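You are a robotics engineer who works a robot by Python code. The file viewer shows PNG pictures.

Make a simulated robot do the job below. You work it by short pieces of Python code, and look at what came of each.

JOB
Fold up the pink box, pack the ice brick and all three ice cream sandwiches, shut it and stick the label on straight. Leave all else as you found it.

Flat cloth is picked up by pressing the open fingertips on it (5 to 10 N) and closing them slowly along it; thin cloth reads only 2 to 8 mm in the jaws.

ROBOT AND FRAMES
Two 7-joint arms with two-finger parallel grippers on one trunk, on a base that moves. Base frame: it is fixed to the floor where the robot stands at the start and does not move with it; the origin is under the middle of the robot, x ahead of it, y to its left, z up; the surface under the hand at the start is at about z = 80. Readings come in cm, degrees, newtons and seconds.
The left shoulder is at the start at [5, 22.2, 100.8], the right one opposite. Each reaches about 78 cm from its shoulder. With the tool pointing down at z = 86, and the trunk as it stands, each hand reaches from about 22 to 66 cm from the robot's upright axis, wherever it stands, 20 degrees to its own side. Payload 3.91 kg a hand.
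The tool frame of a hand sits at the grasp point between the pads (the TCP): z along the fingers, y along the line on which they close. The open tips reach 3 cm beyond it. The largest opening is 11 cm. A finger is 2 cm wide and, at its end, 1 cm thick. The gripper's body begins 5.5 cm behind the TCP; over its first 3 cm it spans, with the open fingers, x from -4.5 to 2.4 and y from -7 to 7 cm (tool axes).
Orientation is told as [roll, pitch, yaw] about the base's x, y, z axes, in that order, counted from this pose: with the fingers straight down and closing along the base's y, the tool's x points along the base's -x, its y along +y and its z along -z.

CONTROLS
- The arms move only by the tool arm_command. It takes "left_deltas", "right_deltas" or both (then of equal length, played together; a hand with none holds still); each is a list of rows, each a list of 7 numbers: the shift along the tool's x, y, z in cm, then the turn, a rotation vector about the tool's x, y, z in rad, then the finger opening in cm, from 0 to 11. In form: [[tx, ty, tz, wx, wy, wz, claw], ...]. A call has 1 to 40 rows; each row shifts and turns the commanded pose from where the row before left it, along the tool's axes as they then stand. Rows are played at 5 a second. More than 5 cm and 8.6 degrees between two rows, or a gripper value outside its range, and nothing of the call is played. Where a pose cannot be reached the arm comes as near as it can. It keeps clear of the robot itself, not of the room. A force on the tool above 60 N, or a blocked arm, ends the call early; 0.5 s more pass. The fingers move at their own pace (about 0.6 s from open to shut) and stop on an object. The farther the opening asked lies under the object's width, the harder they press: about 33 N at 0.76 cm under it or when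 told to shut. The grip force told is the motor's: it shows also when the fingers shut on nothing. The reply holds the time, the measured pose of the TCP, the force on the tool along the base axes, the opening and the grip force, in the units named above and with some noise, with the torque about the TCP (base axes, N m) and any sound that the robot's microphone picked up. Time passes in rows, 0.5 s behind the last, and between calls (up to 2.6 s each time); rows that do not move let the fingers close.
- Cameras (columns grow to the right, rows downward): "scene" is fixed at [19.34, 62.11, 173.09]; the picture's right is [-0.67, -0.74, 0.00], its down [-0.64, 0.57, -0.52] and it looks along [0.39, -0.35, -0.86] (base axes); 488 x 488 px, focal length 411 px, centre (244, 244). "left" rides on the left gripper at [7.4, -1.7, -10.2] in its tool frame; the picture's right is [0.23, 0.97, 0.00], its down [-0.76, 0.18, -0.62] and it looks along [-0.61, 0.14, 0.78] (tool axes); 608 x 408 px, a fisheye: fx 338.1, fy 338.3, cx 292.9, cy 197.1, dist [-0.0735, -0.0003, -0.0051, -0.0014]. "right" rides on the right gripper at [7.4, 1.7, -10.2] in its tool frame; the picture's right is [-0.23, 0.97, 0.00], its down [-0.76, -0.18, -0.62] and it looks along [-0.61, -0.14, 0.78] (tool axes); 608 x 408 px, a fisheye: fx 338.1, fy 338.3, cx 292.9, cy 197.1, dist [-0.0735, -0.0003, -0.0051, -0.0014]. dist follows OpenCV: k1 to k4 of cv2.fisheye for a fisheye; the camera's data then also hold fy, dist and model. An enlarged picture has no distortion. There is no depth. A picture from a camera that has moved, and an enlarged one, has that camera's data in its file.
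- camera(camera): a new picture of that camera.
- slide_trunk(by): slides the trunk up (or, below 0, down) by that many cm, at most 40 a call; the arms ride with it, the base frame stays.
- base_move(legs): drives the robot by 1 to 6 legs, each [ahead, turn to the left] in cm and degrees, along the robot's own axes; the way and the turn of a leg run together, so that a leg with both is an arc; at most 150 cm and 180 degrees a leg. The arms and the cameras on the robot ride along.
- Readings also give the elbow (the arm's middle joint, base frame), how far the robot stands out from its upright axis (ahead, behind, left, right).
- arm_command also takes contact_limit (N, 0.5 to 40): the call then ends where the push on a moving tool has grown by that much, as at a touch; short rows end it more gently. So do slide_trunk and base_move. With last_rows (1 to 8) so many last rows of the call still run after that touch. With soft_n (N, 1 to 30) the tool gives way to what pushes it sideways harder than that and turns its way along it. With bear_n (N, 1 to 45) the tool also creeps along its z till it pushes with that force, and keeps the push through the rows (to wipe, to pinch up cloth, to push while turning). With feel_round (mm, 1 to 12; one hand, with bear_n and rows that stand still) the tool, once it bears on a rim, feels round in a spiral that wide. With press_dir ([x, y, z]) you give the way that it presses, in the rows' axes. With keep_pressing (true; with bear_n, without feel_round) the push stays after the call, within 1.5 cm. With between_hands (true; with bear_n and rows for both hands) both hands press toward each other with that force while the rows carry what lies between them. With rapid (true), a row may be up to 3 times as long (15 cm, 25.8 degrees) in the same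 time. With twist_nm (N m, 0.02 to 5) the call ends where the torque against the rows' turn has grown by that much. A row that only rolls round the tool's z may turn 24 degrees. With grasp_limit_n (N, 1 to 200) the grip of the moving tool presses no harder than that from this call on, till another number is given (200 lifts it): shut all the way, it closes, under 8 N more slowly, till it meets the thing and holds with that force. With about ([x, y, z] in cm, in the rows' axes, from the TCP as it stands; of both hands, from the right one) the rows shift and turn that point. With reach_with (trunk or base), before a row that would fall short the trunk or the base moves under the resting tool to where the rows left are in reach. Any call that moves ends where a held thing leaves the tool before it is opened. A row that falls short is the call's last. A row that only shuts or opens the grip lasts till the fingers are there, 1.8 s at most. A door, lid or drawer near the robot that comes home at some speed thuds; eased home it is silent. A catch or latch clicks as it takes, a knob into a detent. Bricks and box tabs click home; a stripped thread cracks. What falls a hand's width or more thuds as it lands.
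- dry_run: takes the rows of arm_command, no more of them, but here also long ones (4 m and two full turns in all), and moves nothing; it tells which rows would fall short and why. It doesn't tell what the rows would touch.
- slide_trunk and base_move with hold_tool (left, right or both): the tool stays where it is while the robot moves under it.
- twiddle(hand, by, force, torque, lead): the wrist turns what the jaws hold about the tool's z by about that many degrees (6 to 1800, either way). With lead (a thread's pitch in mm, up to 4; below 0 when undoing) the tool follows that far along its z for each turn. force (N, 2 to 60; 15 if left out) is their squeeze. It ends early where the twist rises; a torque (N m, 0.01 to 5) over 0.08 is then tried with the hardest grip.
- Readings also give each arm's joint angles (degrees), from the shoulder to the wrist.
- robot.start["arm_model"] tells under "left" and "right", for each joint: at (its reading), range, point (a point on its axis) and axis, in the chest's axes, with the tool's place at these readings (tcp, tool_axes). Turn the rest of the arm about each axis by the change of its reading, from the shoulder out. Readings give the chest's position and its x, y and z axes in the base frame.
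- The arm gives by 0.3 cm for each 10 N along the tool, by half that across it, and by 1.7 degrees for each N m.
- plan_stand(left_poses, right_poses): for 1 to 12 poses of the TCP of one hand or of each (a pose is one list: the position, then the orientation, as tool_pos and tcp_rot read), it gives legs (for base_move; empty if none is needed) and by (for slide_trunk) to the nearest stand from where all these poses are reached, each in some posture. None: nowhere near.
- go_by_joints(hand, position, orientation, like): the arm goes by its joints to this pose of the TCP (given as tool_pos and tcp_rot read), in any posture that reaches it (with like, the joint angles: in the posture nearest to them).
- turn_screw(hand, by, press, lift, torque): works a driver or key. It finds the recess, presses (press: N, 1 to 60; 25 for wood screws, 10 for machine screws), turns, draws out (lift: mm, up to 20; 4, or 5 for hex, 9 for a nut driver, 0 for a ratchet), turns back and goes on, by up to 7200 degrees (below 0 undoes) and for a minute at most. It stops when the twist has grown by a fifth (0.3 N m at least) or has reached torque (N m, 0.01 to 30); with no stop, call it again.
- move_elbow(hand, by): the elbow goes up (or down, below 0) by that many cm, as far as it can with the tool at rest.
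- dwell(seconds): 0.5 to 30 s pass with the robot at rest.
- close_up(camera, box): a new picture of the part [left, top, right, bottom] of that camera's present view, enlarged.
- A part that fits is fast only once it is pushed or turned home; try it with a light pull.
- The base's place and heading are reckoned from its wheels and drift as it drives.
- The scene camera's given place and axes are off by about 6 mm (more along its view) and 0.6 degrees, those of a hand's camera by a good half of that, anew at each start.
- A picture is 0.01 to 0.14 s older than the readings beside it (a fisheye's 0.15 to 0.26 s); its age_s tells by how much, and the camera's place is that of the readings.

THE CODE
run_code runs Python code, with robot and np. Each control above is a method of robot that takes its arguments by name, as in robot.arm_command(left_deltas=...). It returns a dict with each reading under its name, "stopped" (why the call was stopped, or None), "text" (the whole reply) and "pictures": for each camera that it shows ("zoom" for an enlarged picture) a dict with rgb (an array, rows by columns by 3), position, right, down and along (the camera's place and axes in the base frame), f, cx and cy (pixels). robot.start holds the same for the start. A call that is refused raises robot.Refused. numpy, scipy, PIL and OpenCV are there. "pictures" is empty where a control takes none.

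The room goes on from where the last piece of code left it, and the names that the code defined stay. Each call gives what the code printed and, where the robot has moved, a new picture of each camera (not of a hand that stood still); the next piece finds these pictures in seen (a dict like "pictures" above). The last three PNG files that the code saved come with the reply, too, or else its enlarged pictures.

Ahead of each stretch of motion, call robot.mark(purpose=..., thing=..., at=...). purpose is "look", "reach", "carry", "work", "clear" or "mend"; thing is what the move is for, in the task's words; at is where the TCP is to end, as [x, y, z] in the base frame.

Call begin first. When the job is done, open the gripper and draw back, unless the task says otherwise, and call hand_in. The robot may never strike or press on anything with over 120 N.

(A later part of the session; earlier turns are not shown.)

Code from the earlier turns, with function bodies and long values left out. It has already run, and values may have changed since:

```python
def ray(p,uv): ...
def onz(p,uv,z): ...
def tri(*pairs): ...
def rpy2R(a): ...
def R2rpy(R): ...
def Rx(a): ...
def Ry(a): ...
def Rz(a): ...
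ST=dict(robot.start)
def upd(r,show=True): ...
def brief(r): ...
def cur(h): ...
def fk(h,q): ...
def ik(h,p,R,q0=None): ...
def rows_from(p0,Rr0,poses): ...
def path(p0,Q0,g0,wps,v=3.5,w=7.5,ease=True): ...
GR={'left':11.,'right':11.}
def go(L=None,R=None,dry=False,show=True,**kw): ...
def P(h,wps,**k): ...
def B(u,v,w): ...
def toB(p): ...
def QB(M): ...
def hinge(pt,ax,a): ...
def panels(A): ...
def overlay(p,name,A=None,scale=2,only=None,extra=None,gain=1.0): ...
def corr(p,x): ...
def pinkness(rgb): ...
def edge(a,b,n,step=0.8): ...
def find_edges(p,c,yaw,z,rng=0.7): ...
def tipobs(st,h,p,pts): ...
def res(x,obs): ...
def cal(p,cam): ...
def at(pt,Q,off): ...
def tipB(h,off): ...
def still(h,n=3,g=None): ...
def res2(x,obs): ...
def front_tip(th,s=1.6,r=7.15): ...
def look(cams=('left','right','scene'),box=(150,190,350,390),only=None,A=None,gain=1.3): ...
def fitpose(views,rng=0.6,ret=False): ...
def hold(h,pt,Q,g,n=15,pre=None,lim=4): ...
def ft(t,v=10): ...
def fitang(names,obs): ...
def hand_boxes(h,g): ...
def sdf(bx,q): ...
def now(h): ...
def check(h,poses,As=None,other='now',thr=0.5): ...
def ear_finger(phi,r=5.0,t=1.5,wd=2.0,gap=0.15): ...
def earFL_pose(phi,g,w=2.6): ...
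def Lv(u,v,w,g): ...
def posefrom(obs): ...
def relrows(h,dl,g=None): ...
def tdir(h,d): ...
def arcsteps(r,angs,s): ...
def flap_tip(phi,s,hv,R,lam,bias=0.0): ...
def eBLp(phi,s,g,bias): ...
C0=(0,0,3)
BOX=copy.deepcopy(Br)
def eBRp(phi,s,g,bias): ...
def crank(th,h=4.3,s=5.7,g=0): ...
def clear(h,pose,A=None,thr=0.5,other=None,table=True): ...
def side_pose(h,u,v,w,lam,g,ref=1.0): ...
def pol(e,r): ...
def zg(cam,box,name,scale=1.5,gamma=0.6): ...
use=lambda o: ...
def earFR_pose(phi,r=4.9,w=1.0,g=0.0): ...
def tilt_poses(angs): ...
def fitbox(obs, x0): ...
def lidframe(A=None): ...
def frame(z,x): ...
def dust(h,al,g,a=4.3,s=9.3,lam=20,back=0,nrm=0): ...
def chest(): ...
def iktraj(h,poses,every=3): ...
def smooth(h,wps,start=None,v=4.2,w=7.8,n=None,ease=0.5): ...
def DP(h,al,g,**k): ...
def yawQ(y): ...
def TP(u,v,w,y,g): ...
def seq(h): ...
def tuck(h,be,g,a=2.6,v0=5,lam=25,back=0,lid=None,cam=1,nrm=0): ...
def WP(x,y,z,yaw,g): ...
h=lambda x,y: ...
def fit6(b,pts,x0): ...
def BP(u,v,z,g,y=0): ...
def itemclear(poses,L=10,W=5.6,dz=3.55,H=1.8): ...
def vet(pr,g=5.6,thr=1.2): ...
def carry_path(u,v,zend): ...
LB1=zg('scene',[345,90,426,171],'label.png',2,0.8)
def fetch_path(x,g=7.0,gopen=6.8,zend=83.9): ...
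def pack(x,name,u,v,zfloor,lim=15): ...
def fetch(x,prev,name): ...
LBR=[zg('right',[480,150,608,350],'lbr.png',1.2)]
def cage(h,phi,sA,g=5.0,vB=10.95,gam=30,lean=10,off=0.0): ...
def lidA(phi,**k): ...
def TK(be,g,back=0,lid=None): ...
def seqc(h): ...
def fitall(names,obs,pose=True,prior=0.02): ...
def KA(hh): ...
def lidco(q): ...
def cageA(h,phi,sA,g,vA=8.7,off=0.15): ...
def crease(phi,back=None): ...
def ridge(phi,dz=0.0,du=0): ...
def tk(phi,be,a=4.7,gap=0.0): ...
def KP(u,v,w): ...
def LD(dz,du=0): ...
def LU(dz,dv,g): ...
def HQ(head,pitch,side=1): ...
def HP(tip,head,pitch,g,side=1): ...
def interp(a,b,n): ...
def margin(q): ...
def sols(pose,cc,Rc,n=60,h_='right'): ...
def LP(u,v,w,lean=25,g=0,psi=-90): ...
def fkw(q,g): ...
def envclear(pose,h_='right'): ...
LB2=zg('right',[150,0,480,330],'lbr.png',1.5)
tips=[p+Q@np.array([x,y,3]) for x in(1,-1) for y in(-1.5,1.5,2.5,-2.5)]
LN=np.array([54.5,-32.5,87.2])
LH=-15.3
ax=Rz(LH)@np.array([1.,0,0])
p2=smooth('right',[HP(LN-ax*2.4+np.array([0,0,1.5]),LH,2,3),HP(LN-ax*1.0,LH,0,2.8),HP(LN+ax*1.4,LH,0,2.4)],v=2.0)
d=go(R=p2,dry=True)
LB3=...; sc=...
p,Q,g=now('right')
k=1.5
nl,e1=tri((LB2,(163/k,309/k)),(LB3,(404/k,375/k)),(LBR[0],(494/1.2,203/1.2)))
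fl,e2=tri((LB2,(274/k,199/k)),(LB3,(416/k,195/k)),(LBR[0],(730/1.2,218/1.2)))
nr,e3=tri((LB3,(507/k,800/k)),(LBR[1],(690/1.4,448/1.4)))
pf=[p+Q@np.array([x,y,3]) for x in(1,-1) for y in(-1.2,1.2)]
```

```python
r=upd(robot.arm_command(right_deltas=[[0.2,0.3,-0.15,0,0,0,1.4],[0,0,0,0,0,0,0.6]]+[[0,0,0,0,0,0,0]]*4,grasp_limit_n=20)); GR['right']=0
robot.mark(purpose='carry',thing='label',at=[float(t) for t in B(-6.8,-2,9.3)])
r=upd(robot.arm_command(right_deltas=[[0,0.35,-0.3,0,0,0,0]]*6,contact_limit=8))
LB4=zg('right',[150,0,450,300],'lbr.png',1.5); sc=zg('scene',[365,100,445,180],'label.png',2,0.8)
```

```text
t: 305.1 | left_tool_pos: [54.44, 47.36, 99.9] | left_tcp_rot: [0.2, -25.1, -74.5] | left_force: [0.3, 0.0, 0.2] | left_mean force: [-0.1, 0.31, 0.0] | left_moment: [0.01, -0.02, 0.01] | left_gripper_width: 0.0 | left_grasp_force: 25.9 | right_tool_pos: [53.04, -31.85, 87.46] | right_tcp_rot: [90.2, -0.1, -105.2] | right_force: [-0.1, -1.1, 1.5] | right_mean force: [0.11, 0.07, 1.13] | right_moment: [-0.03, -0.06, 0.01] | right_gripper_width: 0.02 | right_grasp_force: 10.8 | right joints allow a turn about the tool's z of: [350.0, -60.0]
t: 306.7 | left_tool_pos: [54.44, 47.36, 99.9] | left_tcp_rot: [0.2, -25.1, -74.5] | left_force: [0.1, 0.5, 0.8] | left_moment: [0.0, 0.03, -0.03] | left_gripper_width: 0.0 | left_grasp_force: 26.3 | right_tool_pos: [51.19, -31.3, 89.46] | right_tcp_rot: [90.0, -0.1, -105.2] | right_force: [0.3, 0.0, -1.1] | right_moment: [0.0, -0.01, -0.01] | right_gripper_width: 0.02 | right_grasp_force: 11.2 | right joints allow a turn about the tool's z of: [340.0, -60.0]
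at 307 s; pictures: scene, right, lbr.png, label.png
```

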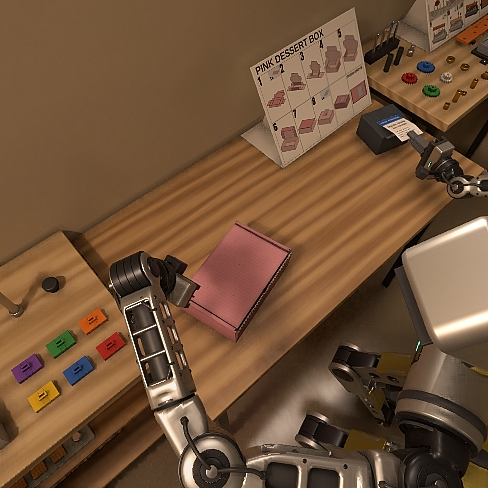

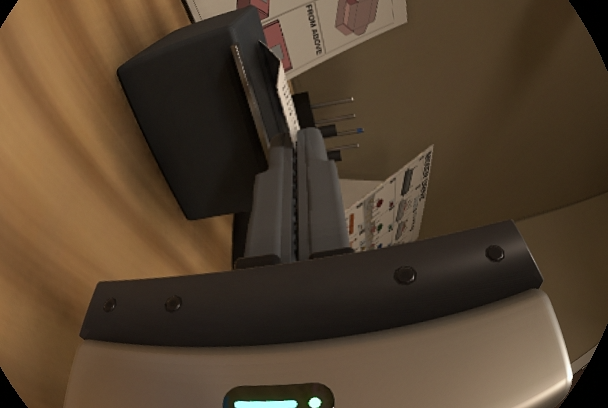

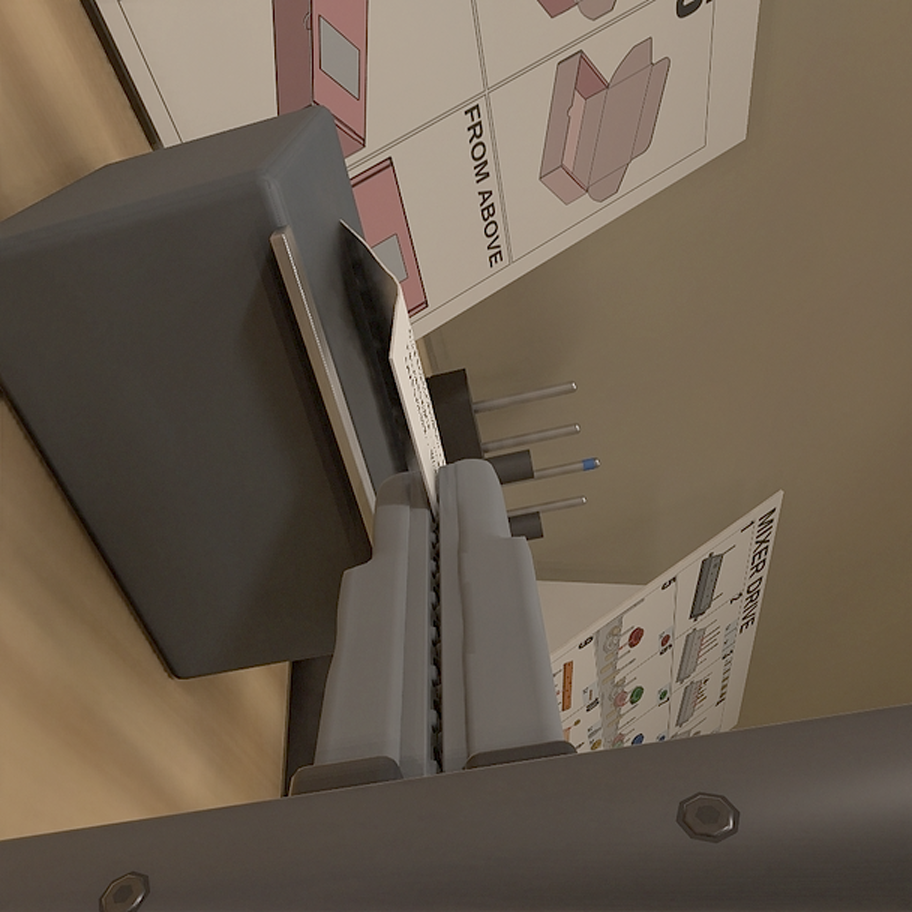

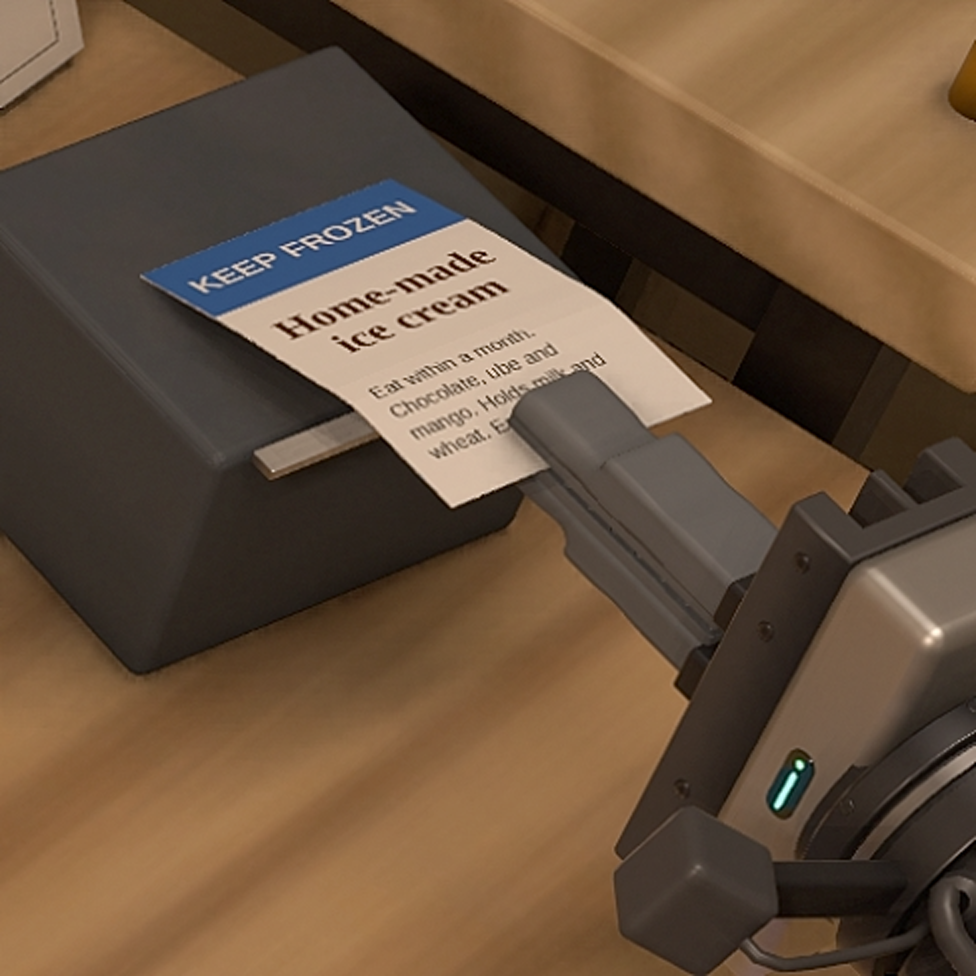

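```python
cc,Rc=chest(); qn=np.array(ST['right_joint angles']); print(qn)
yb=BOX['yaw']
HOV=HP(B(-4.2,-2,16.5),yb,4,0)
p,Q,g=now('right'); tip=p+3*Q[:,2]
w1=HP(tip+np.array([0,0,4])-ax*0.3,LH,0,0); w2=HP([58,-22,98],-6,2,0); w3=HP([62,0,99],18,6,0); w4=HP([57,20,98.5],22,6,0)
pr=smooth('right',[w1,w2,w3,w4,HOV],v=3.6)
pr=[(p+np.array([0,0,1.0]),Q,0)]+pr
iktraj('right',pr,2)
print([ (i,envclear(x)) for i,x in enumerate(pr) if min(envclear(x).values())<6 ]); print([x for x in [clear('right',a_,None,1,now('left')) for a_ in pr] if x])
d=go(R=pr,dry=True)
```

```text
[  74.8  124.9 -118.1  116.4  -63.7  -46.9 -117.9]
0 [  74.  126. -116.  117.  -63.  -46. -119.] 0.0 elbow [ 11. -29. 109.]
2 [  71.  131. -105.  122.  -58.  -38. -121.] 0.0 elbow [  9. -28. 111.]
4 [  64.  127.  -93.  130.  -43.  -38. -133.] 0.0 elbow [ 12. -28. 112.]
6 [  60.  121.  -85.  134.  -35.  -38. -141.] 0.0 elbow [ 15. -29. 112.]
8 [  56.  112.  -75.  137.  -24.  -38. -152.] 0.0 elbow [ 19. -29. 111.]
10 [  54.  101.  -67.  138.  -13.  -39. -166.] 0.0 elbow [ 24. -29. 108.]
12 [ -27.  114.    8.  142.  -14.  -60. -149.] 0.0 elbow [ 33. -23. 116.]
13 [ -38.  125.   19.  142.  -10.  -68. -143.] 0.51 elbow [ 37. -19. 118.]
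14 [ -44.  136.   25.  142.   -5.  -76. -139.] 0.65 elbow [ 40. -14. 120.]
15 [ -48.  145.   31.  142.    1.  -82. -136.] 0.35 elbow [ 41.  -9. 121.]
16 [ -59.  145.   46.  141.    4.  -90. -145.] 0.0 elbow [ 44.  -8. 117.]
17 [ -64.  145.   53.  141.    6.  -91. -150.] 1.71 elbow [ 45.  -8. 115.]
18 [ -64.  145.   55.  141.    8.  -89. -151.] 4.0 elbow [ 45.  -8. 115.]
19 [ -64.  145.   57.  142.    9.  -87. -152.] 6.02 elbow [ 45.  -8. 115.]
20 [ -64.  145.   58.  142.   11.  -85. -152.] 7.69 elbow [ 45.  -8. 115.]
[(0, {'disp': 3.7, 'label': 2.4, 'table': 5.3, 'card': 17.7, 'box': 38.6}), (1, {'disp': 5.9, 'label': 5.1, 'table': 7.9, 'card': 17.9, 'box': 38.8}), (18, {'disp': 49.4, 'label': 50.0, 'table': 13.0, 'card': 31.8, 'box': 5.8}), (19, {'disp': 51.8, 'label': 52.4, 'table': 12.4, 'card': 34.2, 'box': 5.8})]
[]
dry: right hand would fall short: row 18, 19, 20, 21 (row 18: joint 1, 2 at its end (1 is at the shoulder); short by 1.1 cm and 1.0 degrees; another posture of the arm reaches the last pose; with reach_with the robot looks for a place from which the rows are in reach)
at 307 s; pictures: scene
```

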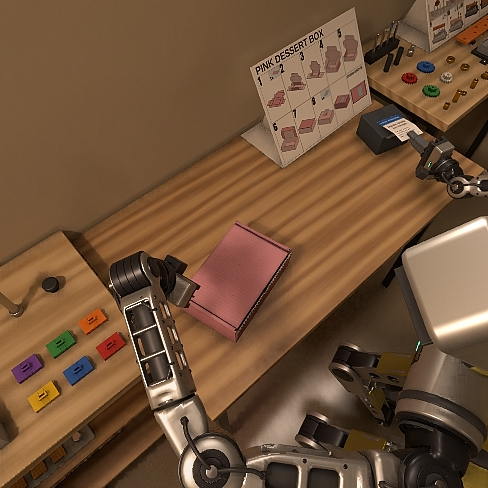

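```python
L1=HP(tip+np.array([0,0,7.5])+ax*3.5,LH+8,8,0)
q1,e=ik('right',Rc.T@(L1[0]-cc),Rc.T@L1[1],qn); print(q1.round(0),e)
for q0 in([101,8,-128,126,12,-107,-138],[90,14,-118,126,5,-107,-150]):
    q2,e=ik('right',Rc.T@(HOV[0]-cc),Rc.T@HOV[1],q0); print(q2.round(0),e)
q2,e=ik('right',Rc.T@(HOV[0]-cc),Rc.T@HOV[1],[101,8,-128,126,12,-107,-138])
for t in np.linspace(0,1,11):
    ps,pts=fkw(q1+(q2-q1)*t,0); print('  ',round(t,2),(ps[0]+3*ps[1][:,2]).round(0),'z',ps[1][:,2].round(2),'x',ps[1][:,0].round(2),envclear(ps))
mid=[fkw(q1+(q2-q1)*t,0)[0] for t in np.linspace(0,1,9)[1:-1]]
pr=[(p+np.array([0,0,1.0]),Q,0)]; pr+=smooth('right',[w1,L1]+mid+[HOV],v=3.6,start=pr[0]); print(len(pr))
d=go(R=pr,dry=True)
```

```text
[  70.  130.  -95.  113.  -62.  -16. -111.] 0.0002286116225361651
[ 108.    9. -121.  131.   17. -113. -142.] 5.236193032271672e-05
[ 108.    9. -120.  131.   17. -113. -143.] 0.0005033064072434843
   0.0 [ 57. -33.  97.] z [ 0.98 -0.13 -0.14] x [ 0.13  0.99 -0.  ] {'disp': 8.9, 'label': 8.2, 'table': 13.0, 'card': 14.3, 'box': 42.4}
   0.1 [ 63. -25.  97.] z [ 1.   -0.02 -0.02] x [0.02 0.98 0.17] {'disp': 5.9, 'label': 5.1, 'table': 11.5, 'card': 8.8, 'box': 36.1}
   0.2 [ 67. -17.  97.] z [1.   0.05 0.06] x [-0.06  0.95  0.32] {'disp': 8.4, 'label': 9.5, 'table': 10.2, 'card': 4.7, 'box': 30.0}
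   0.3 [70. -9. 98.] z [0.99 0.09 0.1 ] x [-0.12  0.89  0.44] {'disp': 15.2, 'label': 16.6, 'table': 9.3, 'card': 2.1, 'box': 24.4}
   0.4 [71. -1. 98.] z [0.99 0.13 0.1 ] x [-0.16  0.84  0.52] {'disp': 22.0, 'label': 22.7, 'table': 9.4, 'card': 1.2, 'box': 17.8}
   0.5 [70.  7. 98.] z [0.98 0.16 0.07] x [-0.18  0.81  0.56] {'disp': 28.5, 'label': 29.4, 'table': 10.3, 'card': 6.2, 'box': 12.0}
   0.6 [68. 15. 98.] z [0.98 0.21 0.02] x [-0.18  0.81  0.55] {'disp': 35.3, 'label': 36.0, 'table': 11.5, 'card': 13.7, 'box': 7.8}
   0.7 [64. 21. 98.] z [ 0.97  0.24 -0.03] x [-0.19  0.85  0.5 ] {'disp': 41.6, 'label': 42.3, 'table': 12.2, 'card': 19.9, 'box': 4.7}
   0.8 [60. 26. 97.] z [ 0.96  0.27 -0.08] x [-0.22  0.9   0.39] {'disp': 47.0, 'label': 47.8, 'table': 12.1, 'card': 26.1, 'box': 4.3}
   0.9 [55. 29. 97.] z [ 0.96  0.27 -0.1 ] x [-0.25  0.94  0.22] {'disp': 51.4, 'label': 52.1, 'table': 11.9, 'card': 31.8, 'box': 4.1}
   1.0 [51. 30. 97.] z [ 0.96  0.27 -0.07] x [-0.27  0.96  0.  ] {'disp': 53.6, 'label': 54.3, 'table': 11.9, 'card': 36.1, 'box': 6.0}
25
dry: every row is in reach
at 307 s; pictures: scene
```

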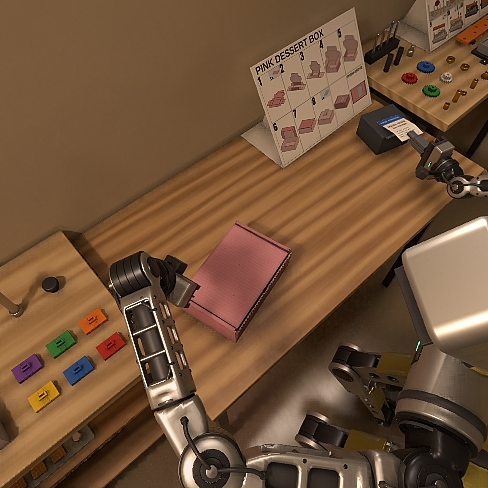

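```python
w1=HP(tip+np.array([0,0,5.5])-ax*0.3,LH,0,0)
pr=[(p+np.array([0,0,dz])-ax*0.05*dz,Q,0) for dz in(0.8,2.4,4.2,5.5)]
r=go(R=pr)
LB5=zg('right',[150,0,450,300],'lbr.png',1.5); sc=zg('scene',[360,85,450,175],'label.png',2,0.8)
cd=zg('scene',[235,0,395,175],'card.png',2,0.8)
```

```text
t: 308.0 | left_tool_pos: [54.44, 47.34, 99.92] | left_tcp_rot: [0.2, -25.1, -74.5] | left_force: [-0.4, 0.8, 0.2] | left_moment: [0.04, -0.02, -0.02] | left_gripper_width: 0.0 | left_grasp_force: 25.6 | right_tool_pos: [50.92, -31.3, 95.04] | right_tcp_rot: [90.0, -0.1, -105.2] | right_force: [0.1, -1.2, -0.4] | right_moment: [-0.03, 0.0, -0.02] | right_gripper_width: 0.02 | right_grasp_force: 11.5 | right joints allow a turn about the tool's z of: [360.0, -70.0]
at 308 s; pictures: scene, right, lbr.png, label.png, card.png
```

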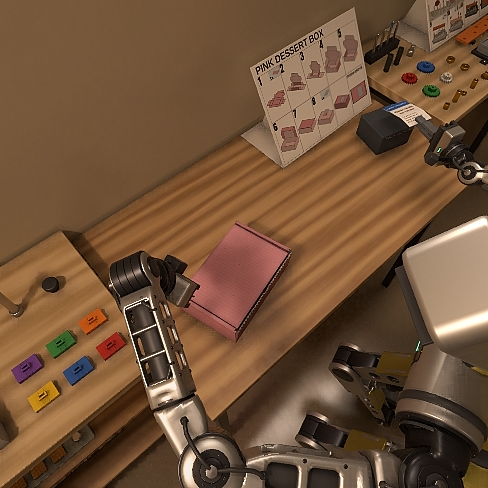

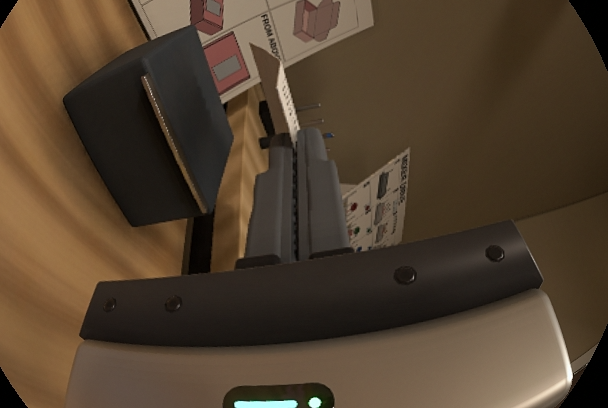

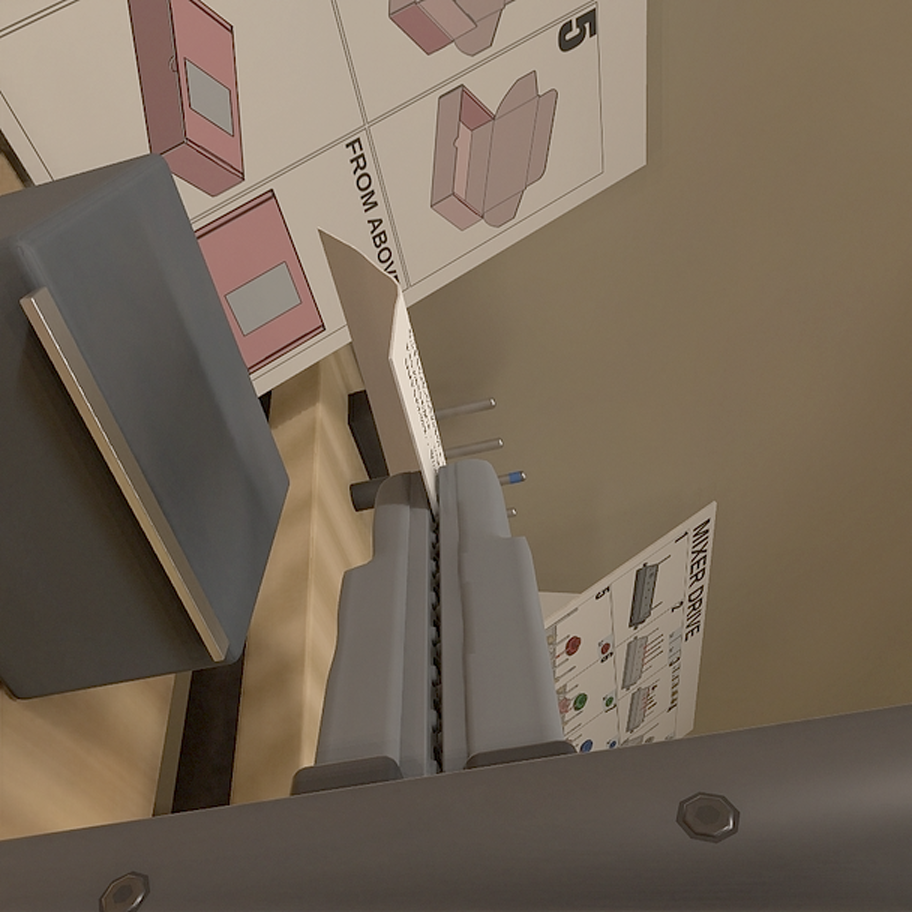

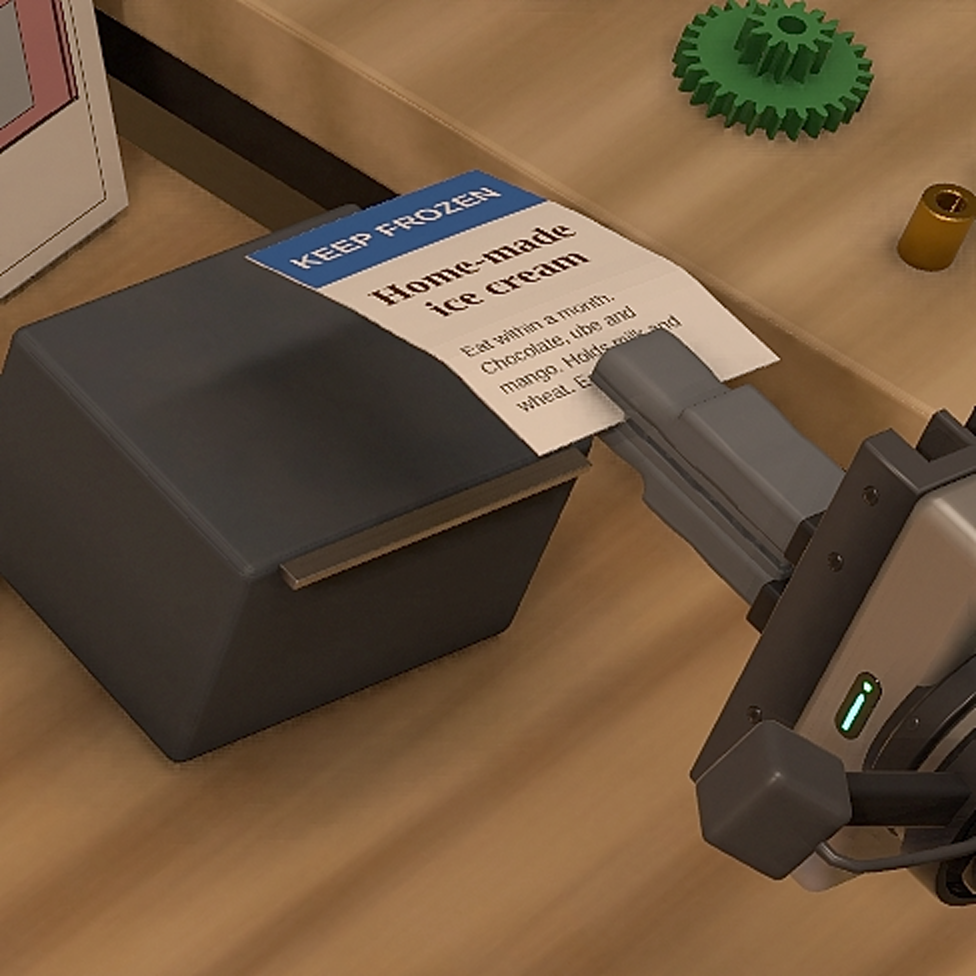

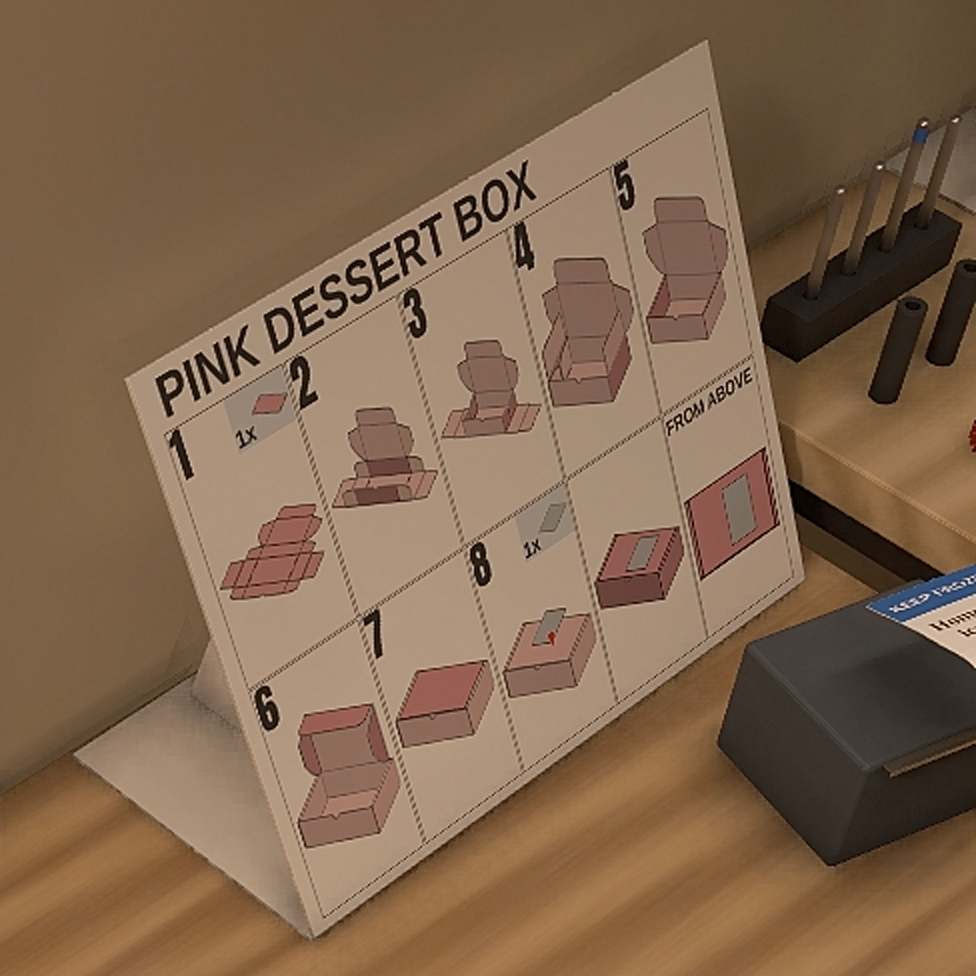

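```python
p,Q,g=now('right'); k=1.5
def ontoolx(v,uv,x0,p,Q):
    o,d=ray(v,uv); o=Q.T@(o-p); d=Q.T@d; return o+d*(x0-o[0])/d[0]
for n,s_,r_ in(('nl',(538,457),(391,357)),('kink',(441,362),(399,282)),('fl',(245,256),(318,229))):
    X,e=tri((sc,h(*s_)),(LB5,(r_[0]/k,r_[1]/k))); print(n,(Q.T@(X-p)).round(2),e,ontoolx(LB5,(r_[0]/k,r_[1]/k),3.9,p,Q).round(2))
cb=[onz(cd,h(*x),80) for x in((312,940),(805,580))]; print('card bottom',np.round(cb,1))
print('card top right',tri((cd,h(708,40)),(LB5,(647/k,165/k))))
```

```text
nl [ 3.87 -0.11  1.55] [0.17, 0.17] [3.9  0.06 1.06]
kink [ 3.9  -0.11  5.39] [0.17, 0.17] [3.9  0.05 4.86]
fl [ 3.71 -2.59 12.84] [0.08, 0.08] [ 3.9  -2.29 11.46]
card bottom [[ 74.2  -2.3  80. ]
 [ 75.  -44.4  80. ]]
card top right (array([ 89.46, -43.82, 106.53]), [0.42, 0.42])
at 308 s; pictures: none, as the robot has not moved
```

```python
LABP=np.array([[x,y,z] for x in(-3.8,3.9) for y,z in((0,1.2),(0,5),(-1.1,8.6),(-2.5,12.3))])
def labclear(pose):
    p,Q,g=pose; c=LABP@Q.T+p
    dc=np.where(c[:,1]<1,((74.2+(c[:,2]-80)*0.566)-c[:,0])*0.87,99).min()
    loc=(c-np.array([LN[0],LN[1],0]))@Rz(LH)
    return round(float(dc),1),round(float(sdf(np.array([[2,14],[-6,6],[80,87.5]]),loc).min()),1),round(float(sdf(np.array([[-8.7,8.2],[-12.4,12.4],[0,7.8]]),(c-BOX['c'])@Rz(BOX['yaw'])).min()),1)
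cc,Rc=chest(); qn=np.array(ST['right_joint angles']); print(qn)
HOV=HP(B(-3.5,-2,12.7),BOX['yaw'],4,0)
q2,e=ik('right',Rc.T@(HOV[0]-cc),Rc.T@HOV[1],[101,8,-128,126,12,-107,-138]); print(q2.round(0),e)
pw,ptsw=fkw(qn,0); WL=(pw[0]-ptsw[5])@pw[1][:,2]; print('wrist to tcp',WL,pw[0]-cur('right')[0])
def variant(bump4,bumph,bumpz,bumpp):
    out=[]
    for t in np.linspace(0,1,9)[1:-1]:
        q=qn+(q2-qn)*t; b=4*t*(1-t); q[3]+=bump4*b; wr=fkw(q,0)[1][5]+np.array([0,0,bumpz*b])
        Q=HQ(LH+(BOX['yaw']-LH)*t+bumph*b,4*t+bumpp*b); out.append((wr+Q[:,2]*WL,Q,0))
    return smooth('right',out+[HOV],v=3.6)
VAR={}
for key in((0,15,3,0),(6,15,3,0),(10,10,4,0),(10,0,4,0),(6,5,3,0)):
    pr=variant(*key); VAR[key]=pr; lc=np.array([labclear(x) for x in pr]).min(0)
    print(key,len(pr),'label card/disp/box',lc,{n:min(envclear(x)[n] for x in pr) for n in('disp','table','box')},'z',min(x[0][2] for x in pr).round(1)); go(R=pr,dry=True)
```

```text
[  71.7  131.8 -106.8  121.7  -57.6  -38.8 -121.5]
[ 104.    7. -126.  127.   13. -113. -139.] 2.2856245386932168e-05
wrist to tcp 19.000199434877715 [-0.07  0.13  0.05]
(0, 15, 3, 0) 20 label card/disp/box [3.3 4.1 1.8] {'disp': 6.0, 'table': 8.1, 'box': 1.8} z 92.9
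dry: every row is in reach
(6, 15, 3, 0) 19 label card/disp/box [5.6 4.2 1.8] {'disp': 6.2, 'table': 8.1, 'box': 2.2} z 92.9
dry: every row is in reach
(10, 10, 4, 0) 19 label card/disp/box [7.6 4.6 1.8] {'disp': 6.7, 'table': 8.1, 'box': 3.0} z 92.9
dry: every row is in reach
(10, 0, 4, 0) 19 label card/disp/box [7.6 4.6 1.8] {'disp': 6.6, 'table': 8.1, 'box': 2.9} z 92.9
dry: every row is in reach
(6, 5, 3, 0) 19 label card/disp/box [5.7 4.1 1.8] {'disp': 6.1, 'table': 8.1, 'box': 2.2} z 92.9
dry: every row is in reach
at 308 s; pictures: scene
```

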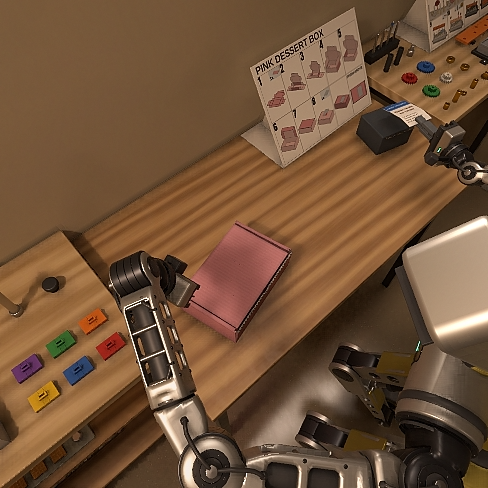

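```python
pr=VAR[(10,0,4,0)]; yb=BOX['yaw']
more=path(*pr[-1],[(*HP(B(-4.0,-2,8.8),yb,6,0),3),(*HP(B(-7.5,-2.5,9.3),yb,8,1),3),(*HP(B(-9,-8,12),yb+8,12,1),3)])
print(len(pr+more),[x for x in [clear('right',a_,None,0.2,now('left')) for a_ in pr+more] if x])
d=go(R=pr+more,dry=True)
if 'every row' in d['text']:
    robot.mark(purpose='carry',thing='label',at=[float(t) for t in HP(B(-4.0,-2,8.8),yb,6,0)[0]])
    r=go(R=pr); print(ST['right_joint angles'])
    sc=zg('scene',[180,215,305,340],'label.png',2,0.8); LB6=zg('right',[150,0,450,300],'lbr.png',1.5); LL=zg('left',[120,0,400,220],'lbl.png',1.5,0.8)
```

```text
28 []
dry: right hand would fall short: row 25, 28 (row 25: joint 6, 7 at its end (1 is at the shoulder); short by 1.2 cm and 1.0 degrees; the last pose is in reach with the trunk moved by 5.0 cm; with reach_with the robot looks for a place from which the rows are in reach)
at 308 s; pictures: scene
```

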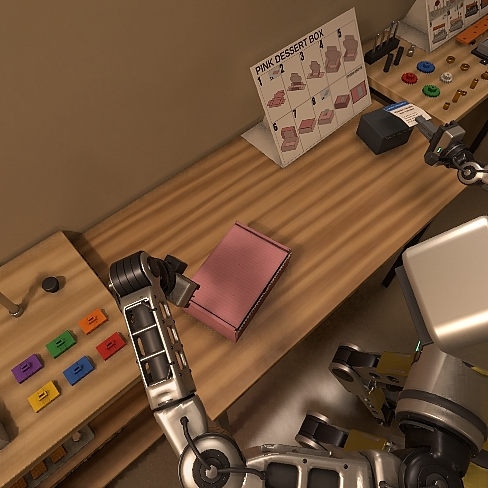

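```python
for name,more in(('turn',[(*HP(B(-4.0,-2,8.8),yb,6,0),3),(*HP(B(-6.8,-2.6,9.2),yb+7,8,1),3),(*HP(B(-8,-7,12),yb+18,14,1),3)]),
                 ('margin',[(*HP(B(-4.7,-1.5,11.5),yb-2,4,0),2),(*HP(B(-5,-1.5,8.8),yb-2,6,0),3)]),
                 ('margin2',[(*HP(B(-4.2,-2,11.5),yb-1,4,0),2),(*HP(B(-4.5,-2,8.8),yb-1,6,0),3)])):
    print(name); go(R=pr+path(*pr[-1],more),dry=True)
```

```text
turn
dry: right hand would fall short: row 27, 28 (row 27: joint 4 at its end (1 is at the shoulder); short by 0.3 cm and 1.0 degrees; the last pose is in reach with the trunk moved by 5.0 cm; with reach_with the robot looks for a place from which the rows are in reach)
margin
dry: every row is in reach
margin2
dry: every row is in reach
at 308 s; pictures: scene
```

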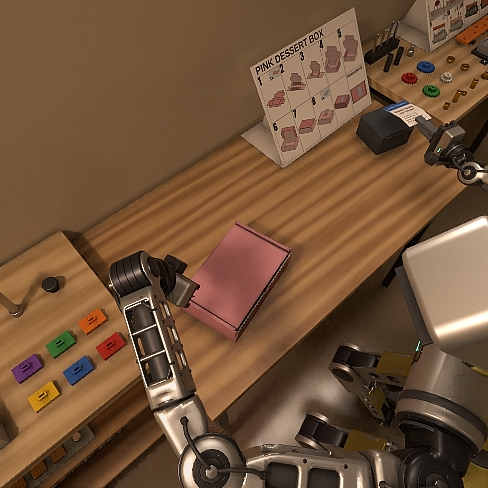

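```python
robot.mark(purpose='carry',thing='label',at=[float(t) for t in HP(B(-4.0,-2,8.8),yb,6,0)[0]])
r=go(R=pr); print(ST['right_joint angles'])
sc=zg('scene',[180,215,305,340],'label.png',2,0.8); LB6=zg('right',[150,0,450,300],'lbr.png',1.5); LL=zg('left',[120,0,400,220],'lbl.png',1.5,0.8)
```

```text
t: 312.1 | left_tool_pos: [54.45, 47.37, 99.88] | left_tcp_rot: [0.1, -25.1, -74.5] | left_force: [-0.4, -0.2, -1.0] | left_moment: [0.0, 0.01, 0.0] | left_gripper_width: 0.0 | left_grasp_force: 26.0 | right_tool_pos: [48.54, 30.02, 93.12] | right_tcp_rot: [85.8, -0.1, -74.4] | right_force: [-0.1, 0.7, 0.0] | right_moment: [-0.01, 0.01, 0.0] | right_gripper_width: 0.02 | right_grasp_force: 10.8 | right joints allow a turn about the tool's z of: [310.0, -60.0]
[89.2, 14.4, -114.2, 126.6, -2.0, -114.2, -157.3]
at 312 s; pictures: scene, right, label.png, lbr.png, lbl.png
```

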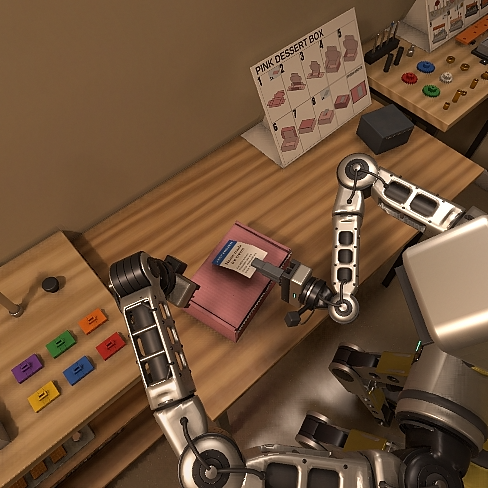

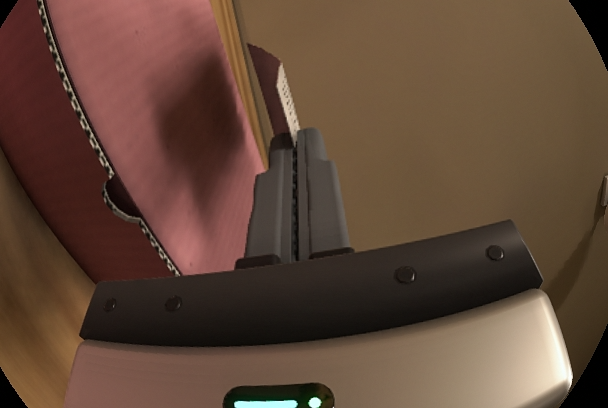

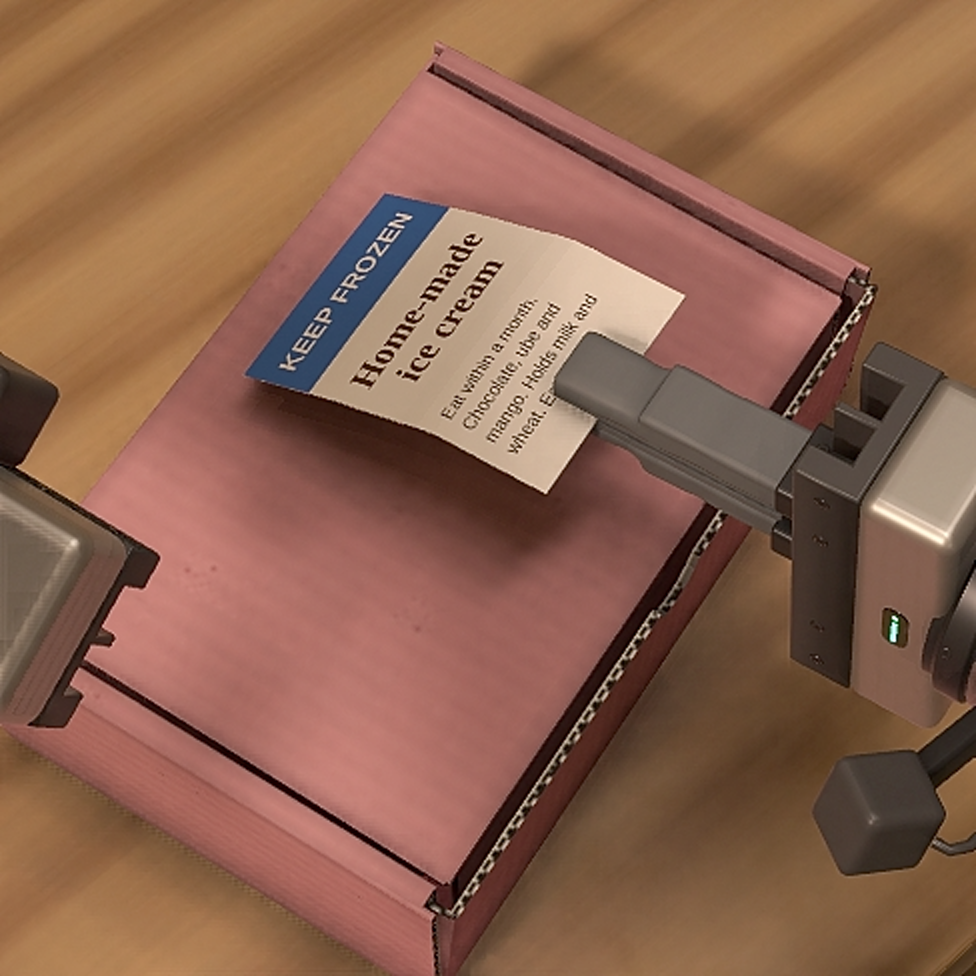

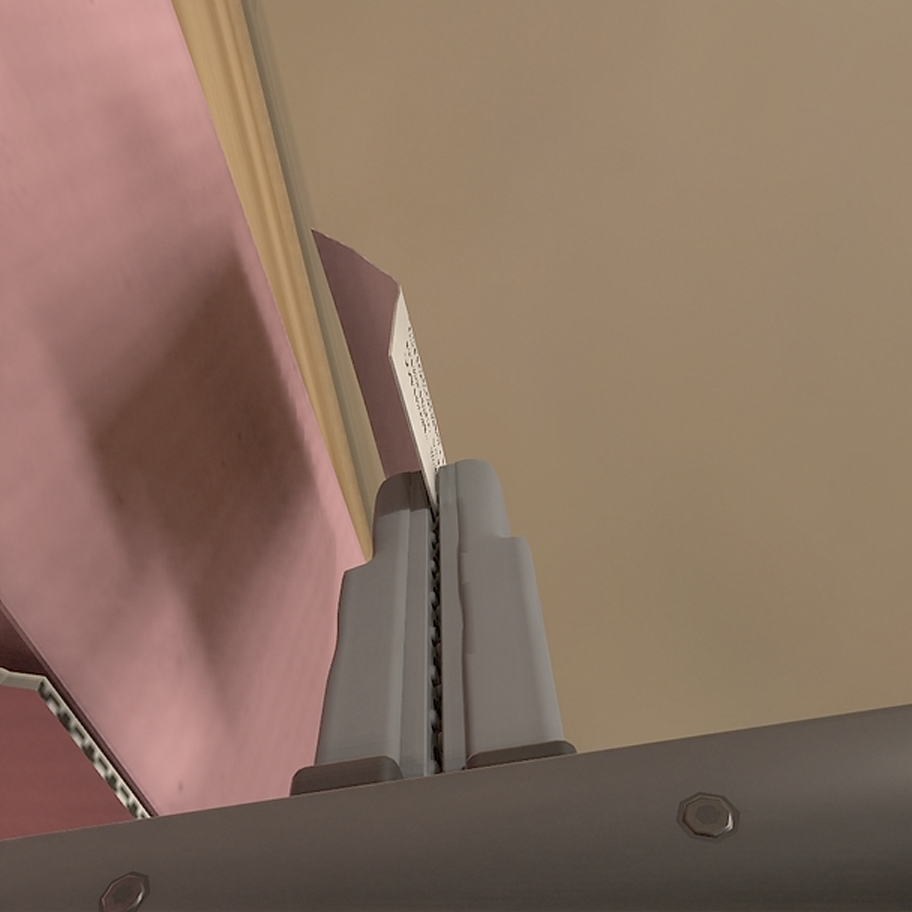

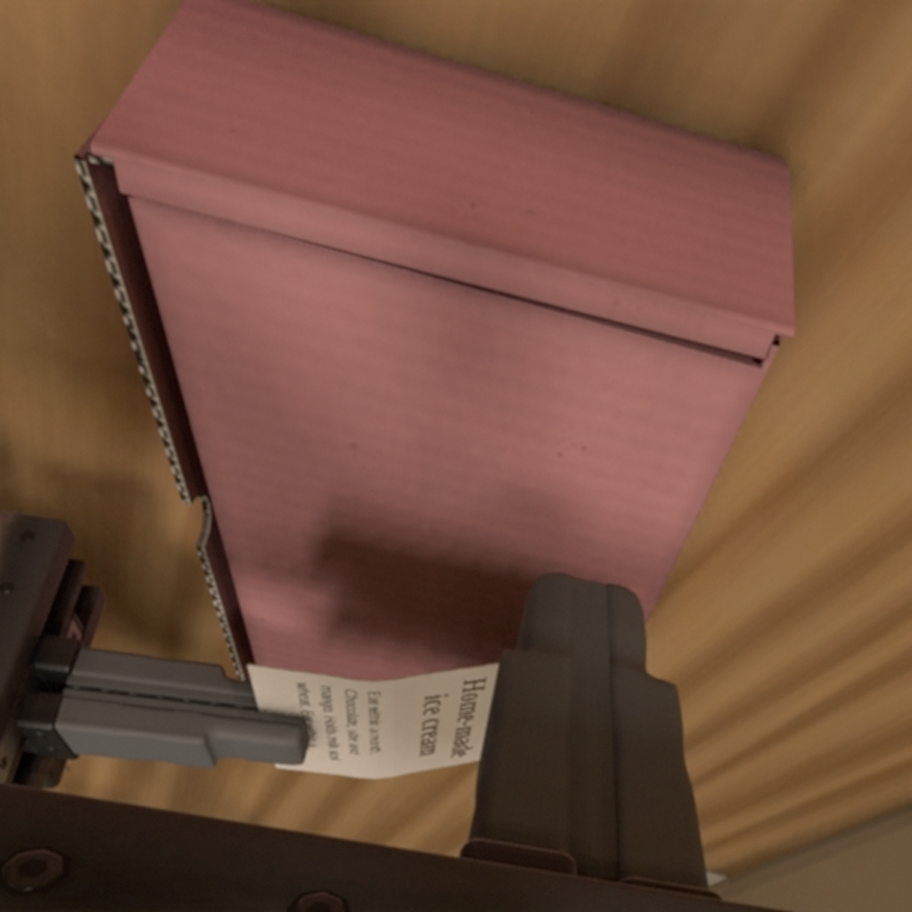

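```python
k=1.5; f=lambda x,y:(x/k,y/k)
def onw(v,uv,w): return toB(onz(v,uv,80.03+w))
br=onw(sc,h(428,69),7.55); fr=onw(sc,h(842,297),7.15); fl=onw(sc,h(441,886),7.15); be=onw(sc,h(90,495),7.55); le=onw(sc,h(88,668),7.45)
print('lid',br,fr,fl,be,le)
ang=lambda a,b:np.degrees(np.arctan2(*(b-a)[[1,0]]))
print('front edge',ang(fr,fl)-90,'back',ang(br,be)-90,'right',ang(fr,br),'left',ang(fl,le))
print('lid FL tri',[toB(tri((sc,h(441,886)),(LL,f(128,197)))[0])],'BL',onw(LL,f(760,366),7.55))
nlx=tri((sc,h(546,493)),(LB6,f(390,355)),(LL,f(249,664))); flx=tri((sc,h(244,377)),(LB6,f(311,229))); kx=tri((sc,h(432,433)),(LB6,f(400,283)),(LL,f(375,681)))
print('nl',toB(nlx[0]),nlx[1],'kink',toB(kx[0]),kx[1],'fl',toB(flx[0]),flx[1])
wn,wf=toB(nlx[0])[2],toB(flx[0])[2]
cs=[onw(sc,h(546,493),wn),onw(sc,h(685,295),wn),onw(sc,h(244,377),wf),onw(sc,h(386,192),wf)]; print(np.round(cs,2))
print('label angle: near edge',ang(cs[1],cs[0])-90,'far edge',ang(cs[3],cs[2])-90,'left',ang(cs[0],cs[2]),'right',ang(cs[1],cs[3]))
print(tipB('right',C0),R2rpy(cur('right')[1]),BOX)
```

```text
lid [  7.73 -11.12   7.55] [ -7.56 -11.17   7.15] [-7.55 11.36  7.15] [7.75 7.03 7.55] [ 4.52 11.49  7.45]
front edge -0.023403599653875062 back -0.05282665949472687 right 0.1774053228633127 left 0.6204775832265701
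lid FL tri [array([-7.49, 11.27,  7.15])] BL [ 7.76 11.36  7.55]
nl [-4.73  1.81 12.97] [0.28, 0.17, 0.41] kink [-0.99  1.84 12.74] [0.27, 0.16, 0.39] fl [5.48 2.   9.49] [0.09, 0.09]
[[-4.98  1.99 12.97]
 [-4.95 -5.55 12.97]
 [ 5.48  2.1   9.49]
 [ 5.54 -5.54  9.49]]
label angle: near edge 0.277213180469829 far edge 0.4718171215203171 left 0.6014545275740117 right 0.049276410184511836
[-3.51 -1.79 12.87] [ 85.8  -0.1 -74.4] {'c': array([54.31, 33.49, 80.03]), 'yaw': np.float64(15.67252896912362)}
at 312 s; pictures: none, as the robot has not moved
```

```python
yh=R2rpy(cur('right')[1])[2]+90-0.2
pr=[HP(B(u,-1.9,w),yh,pt,0) for u,w,pt in((-3.35,12.1,4.2),(-3.22,11.3,4.2),(-3.22,10.8,4.2),(-3.5,10.3,4.4),(-3.78,9.7,4.7),(-3.98,9.15,5),(-4.06,8.85,5))]
r=go(R=pr); print(tipB('right',C0))
sc=zg('scene',[180,215,305,340],'label.png',2,0.8); LB6=zg('right',[150,0,450,300],'lbr.png',1.5); LL=zg('left',[120,0,400,220],'lbl.png',1.5,0.8)
```

```text
t: 314.0 | left_tool_pos: [54.45, 47.36, 99.9] | left_tcp_rot: [0.2, -25.1, -74.5] | left_force: [0.1, -0.3, 0.4] | left_moment: [-0.02, 0.02, -0.03] | left_gripper_width: 0.0 | left_grasp_force: 25.8 | right_tool_pos: [48.14, 29.72, 89.21] | right_tcp_rot: [85.1, 0.1, -74.2] | right_force: [-0.3, -1.4, -0.2] | right_moment: [0.01, -0.02, 0.0] | right_gripper_width: 0.02 | right_grasp_force: 11.4 | right joints allow a turn about the tool's z of: [330.0, -70.0]
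[-3.97 -1.96  8.92]
at 314 s; pictures: scene, right, label.png, lbr.png, lbl.png
```

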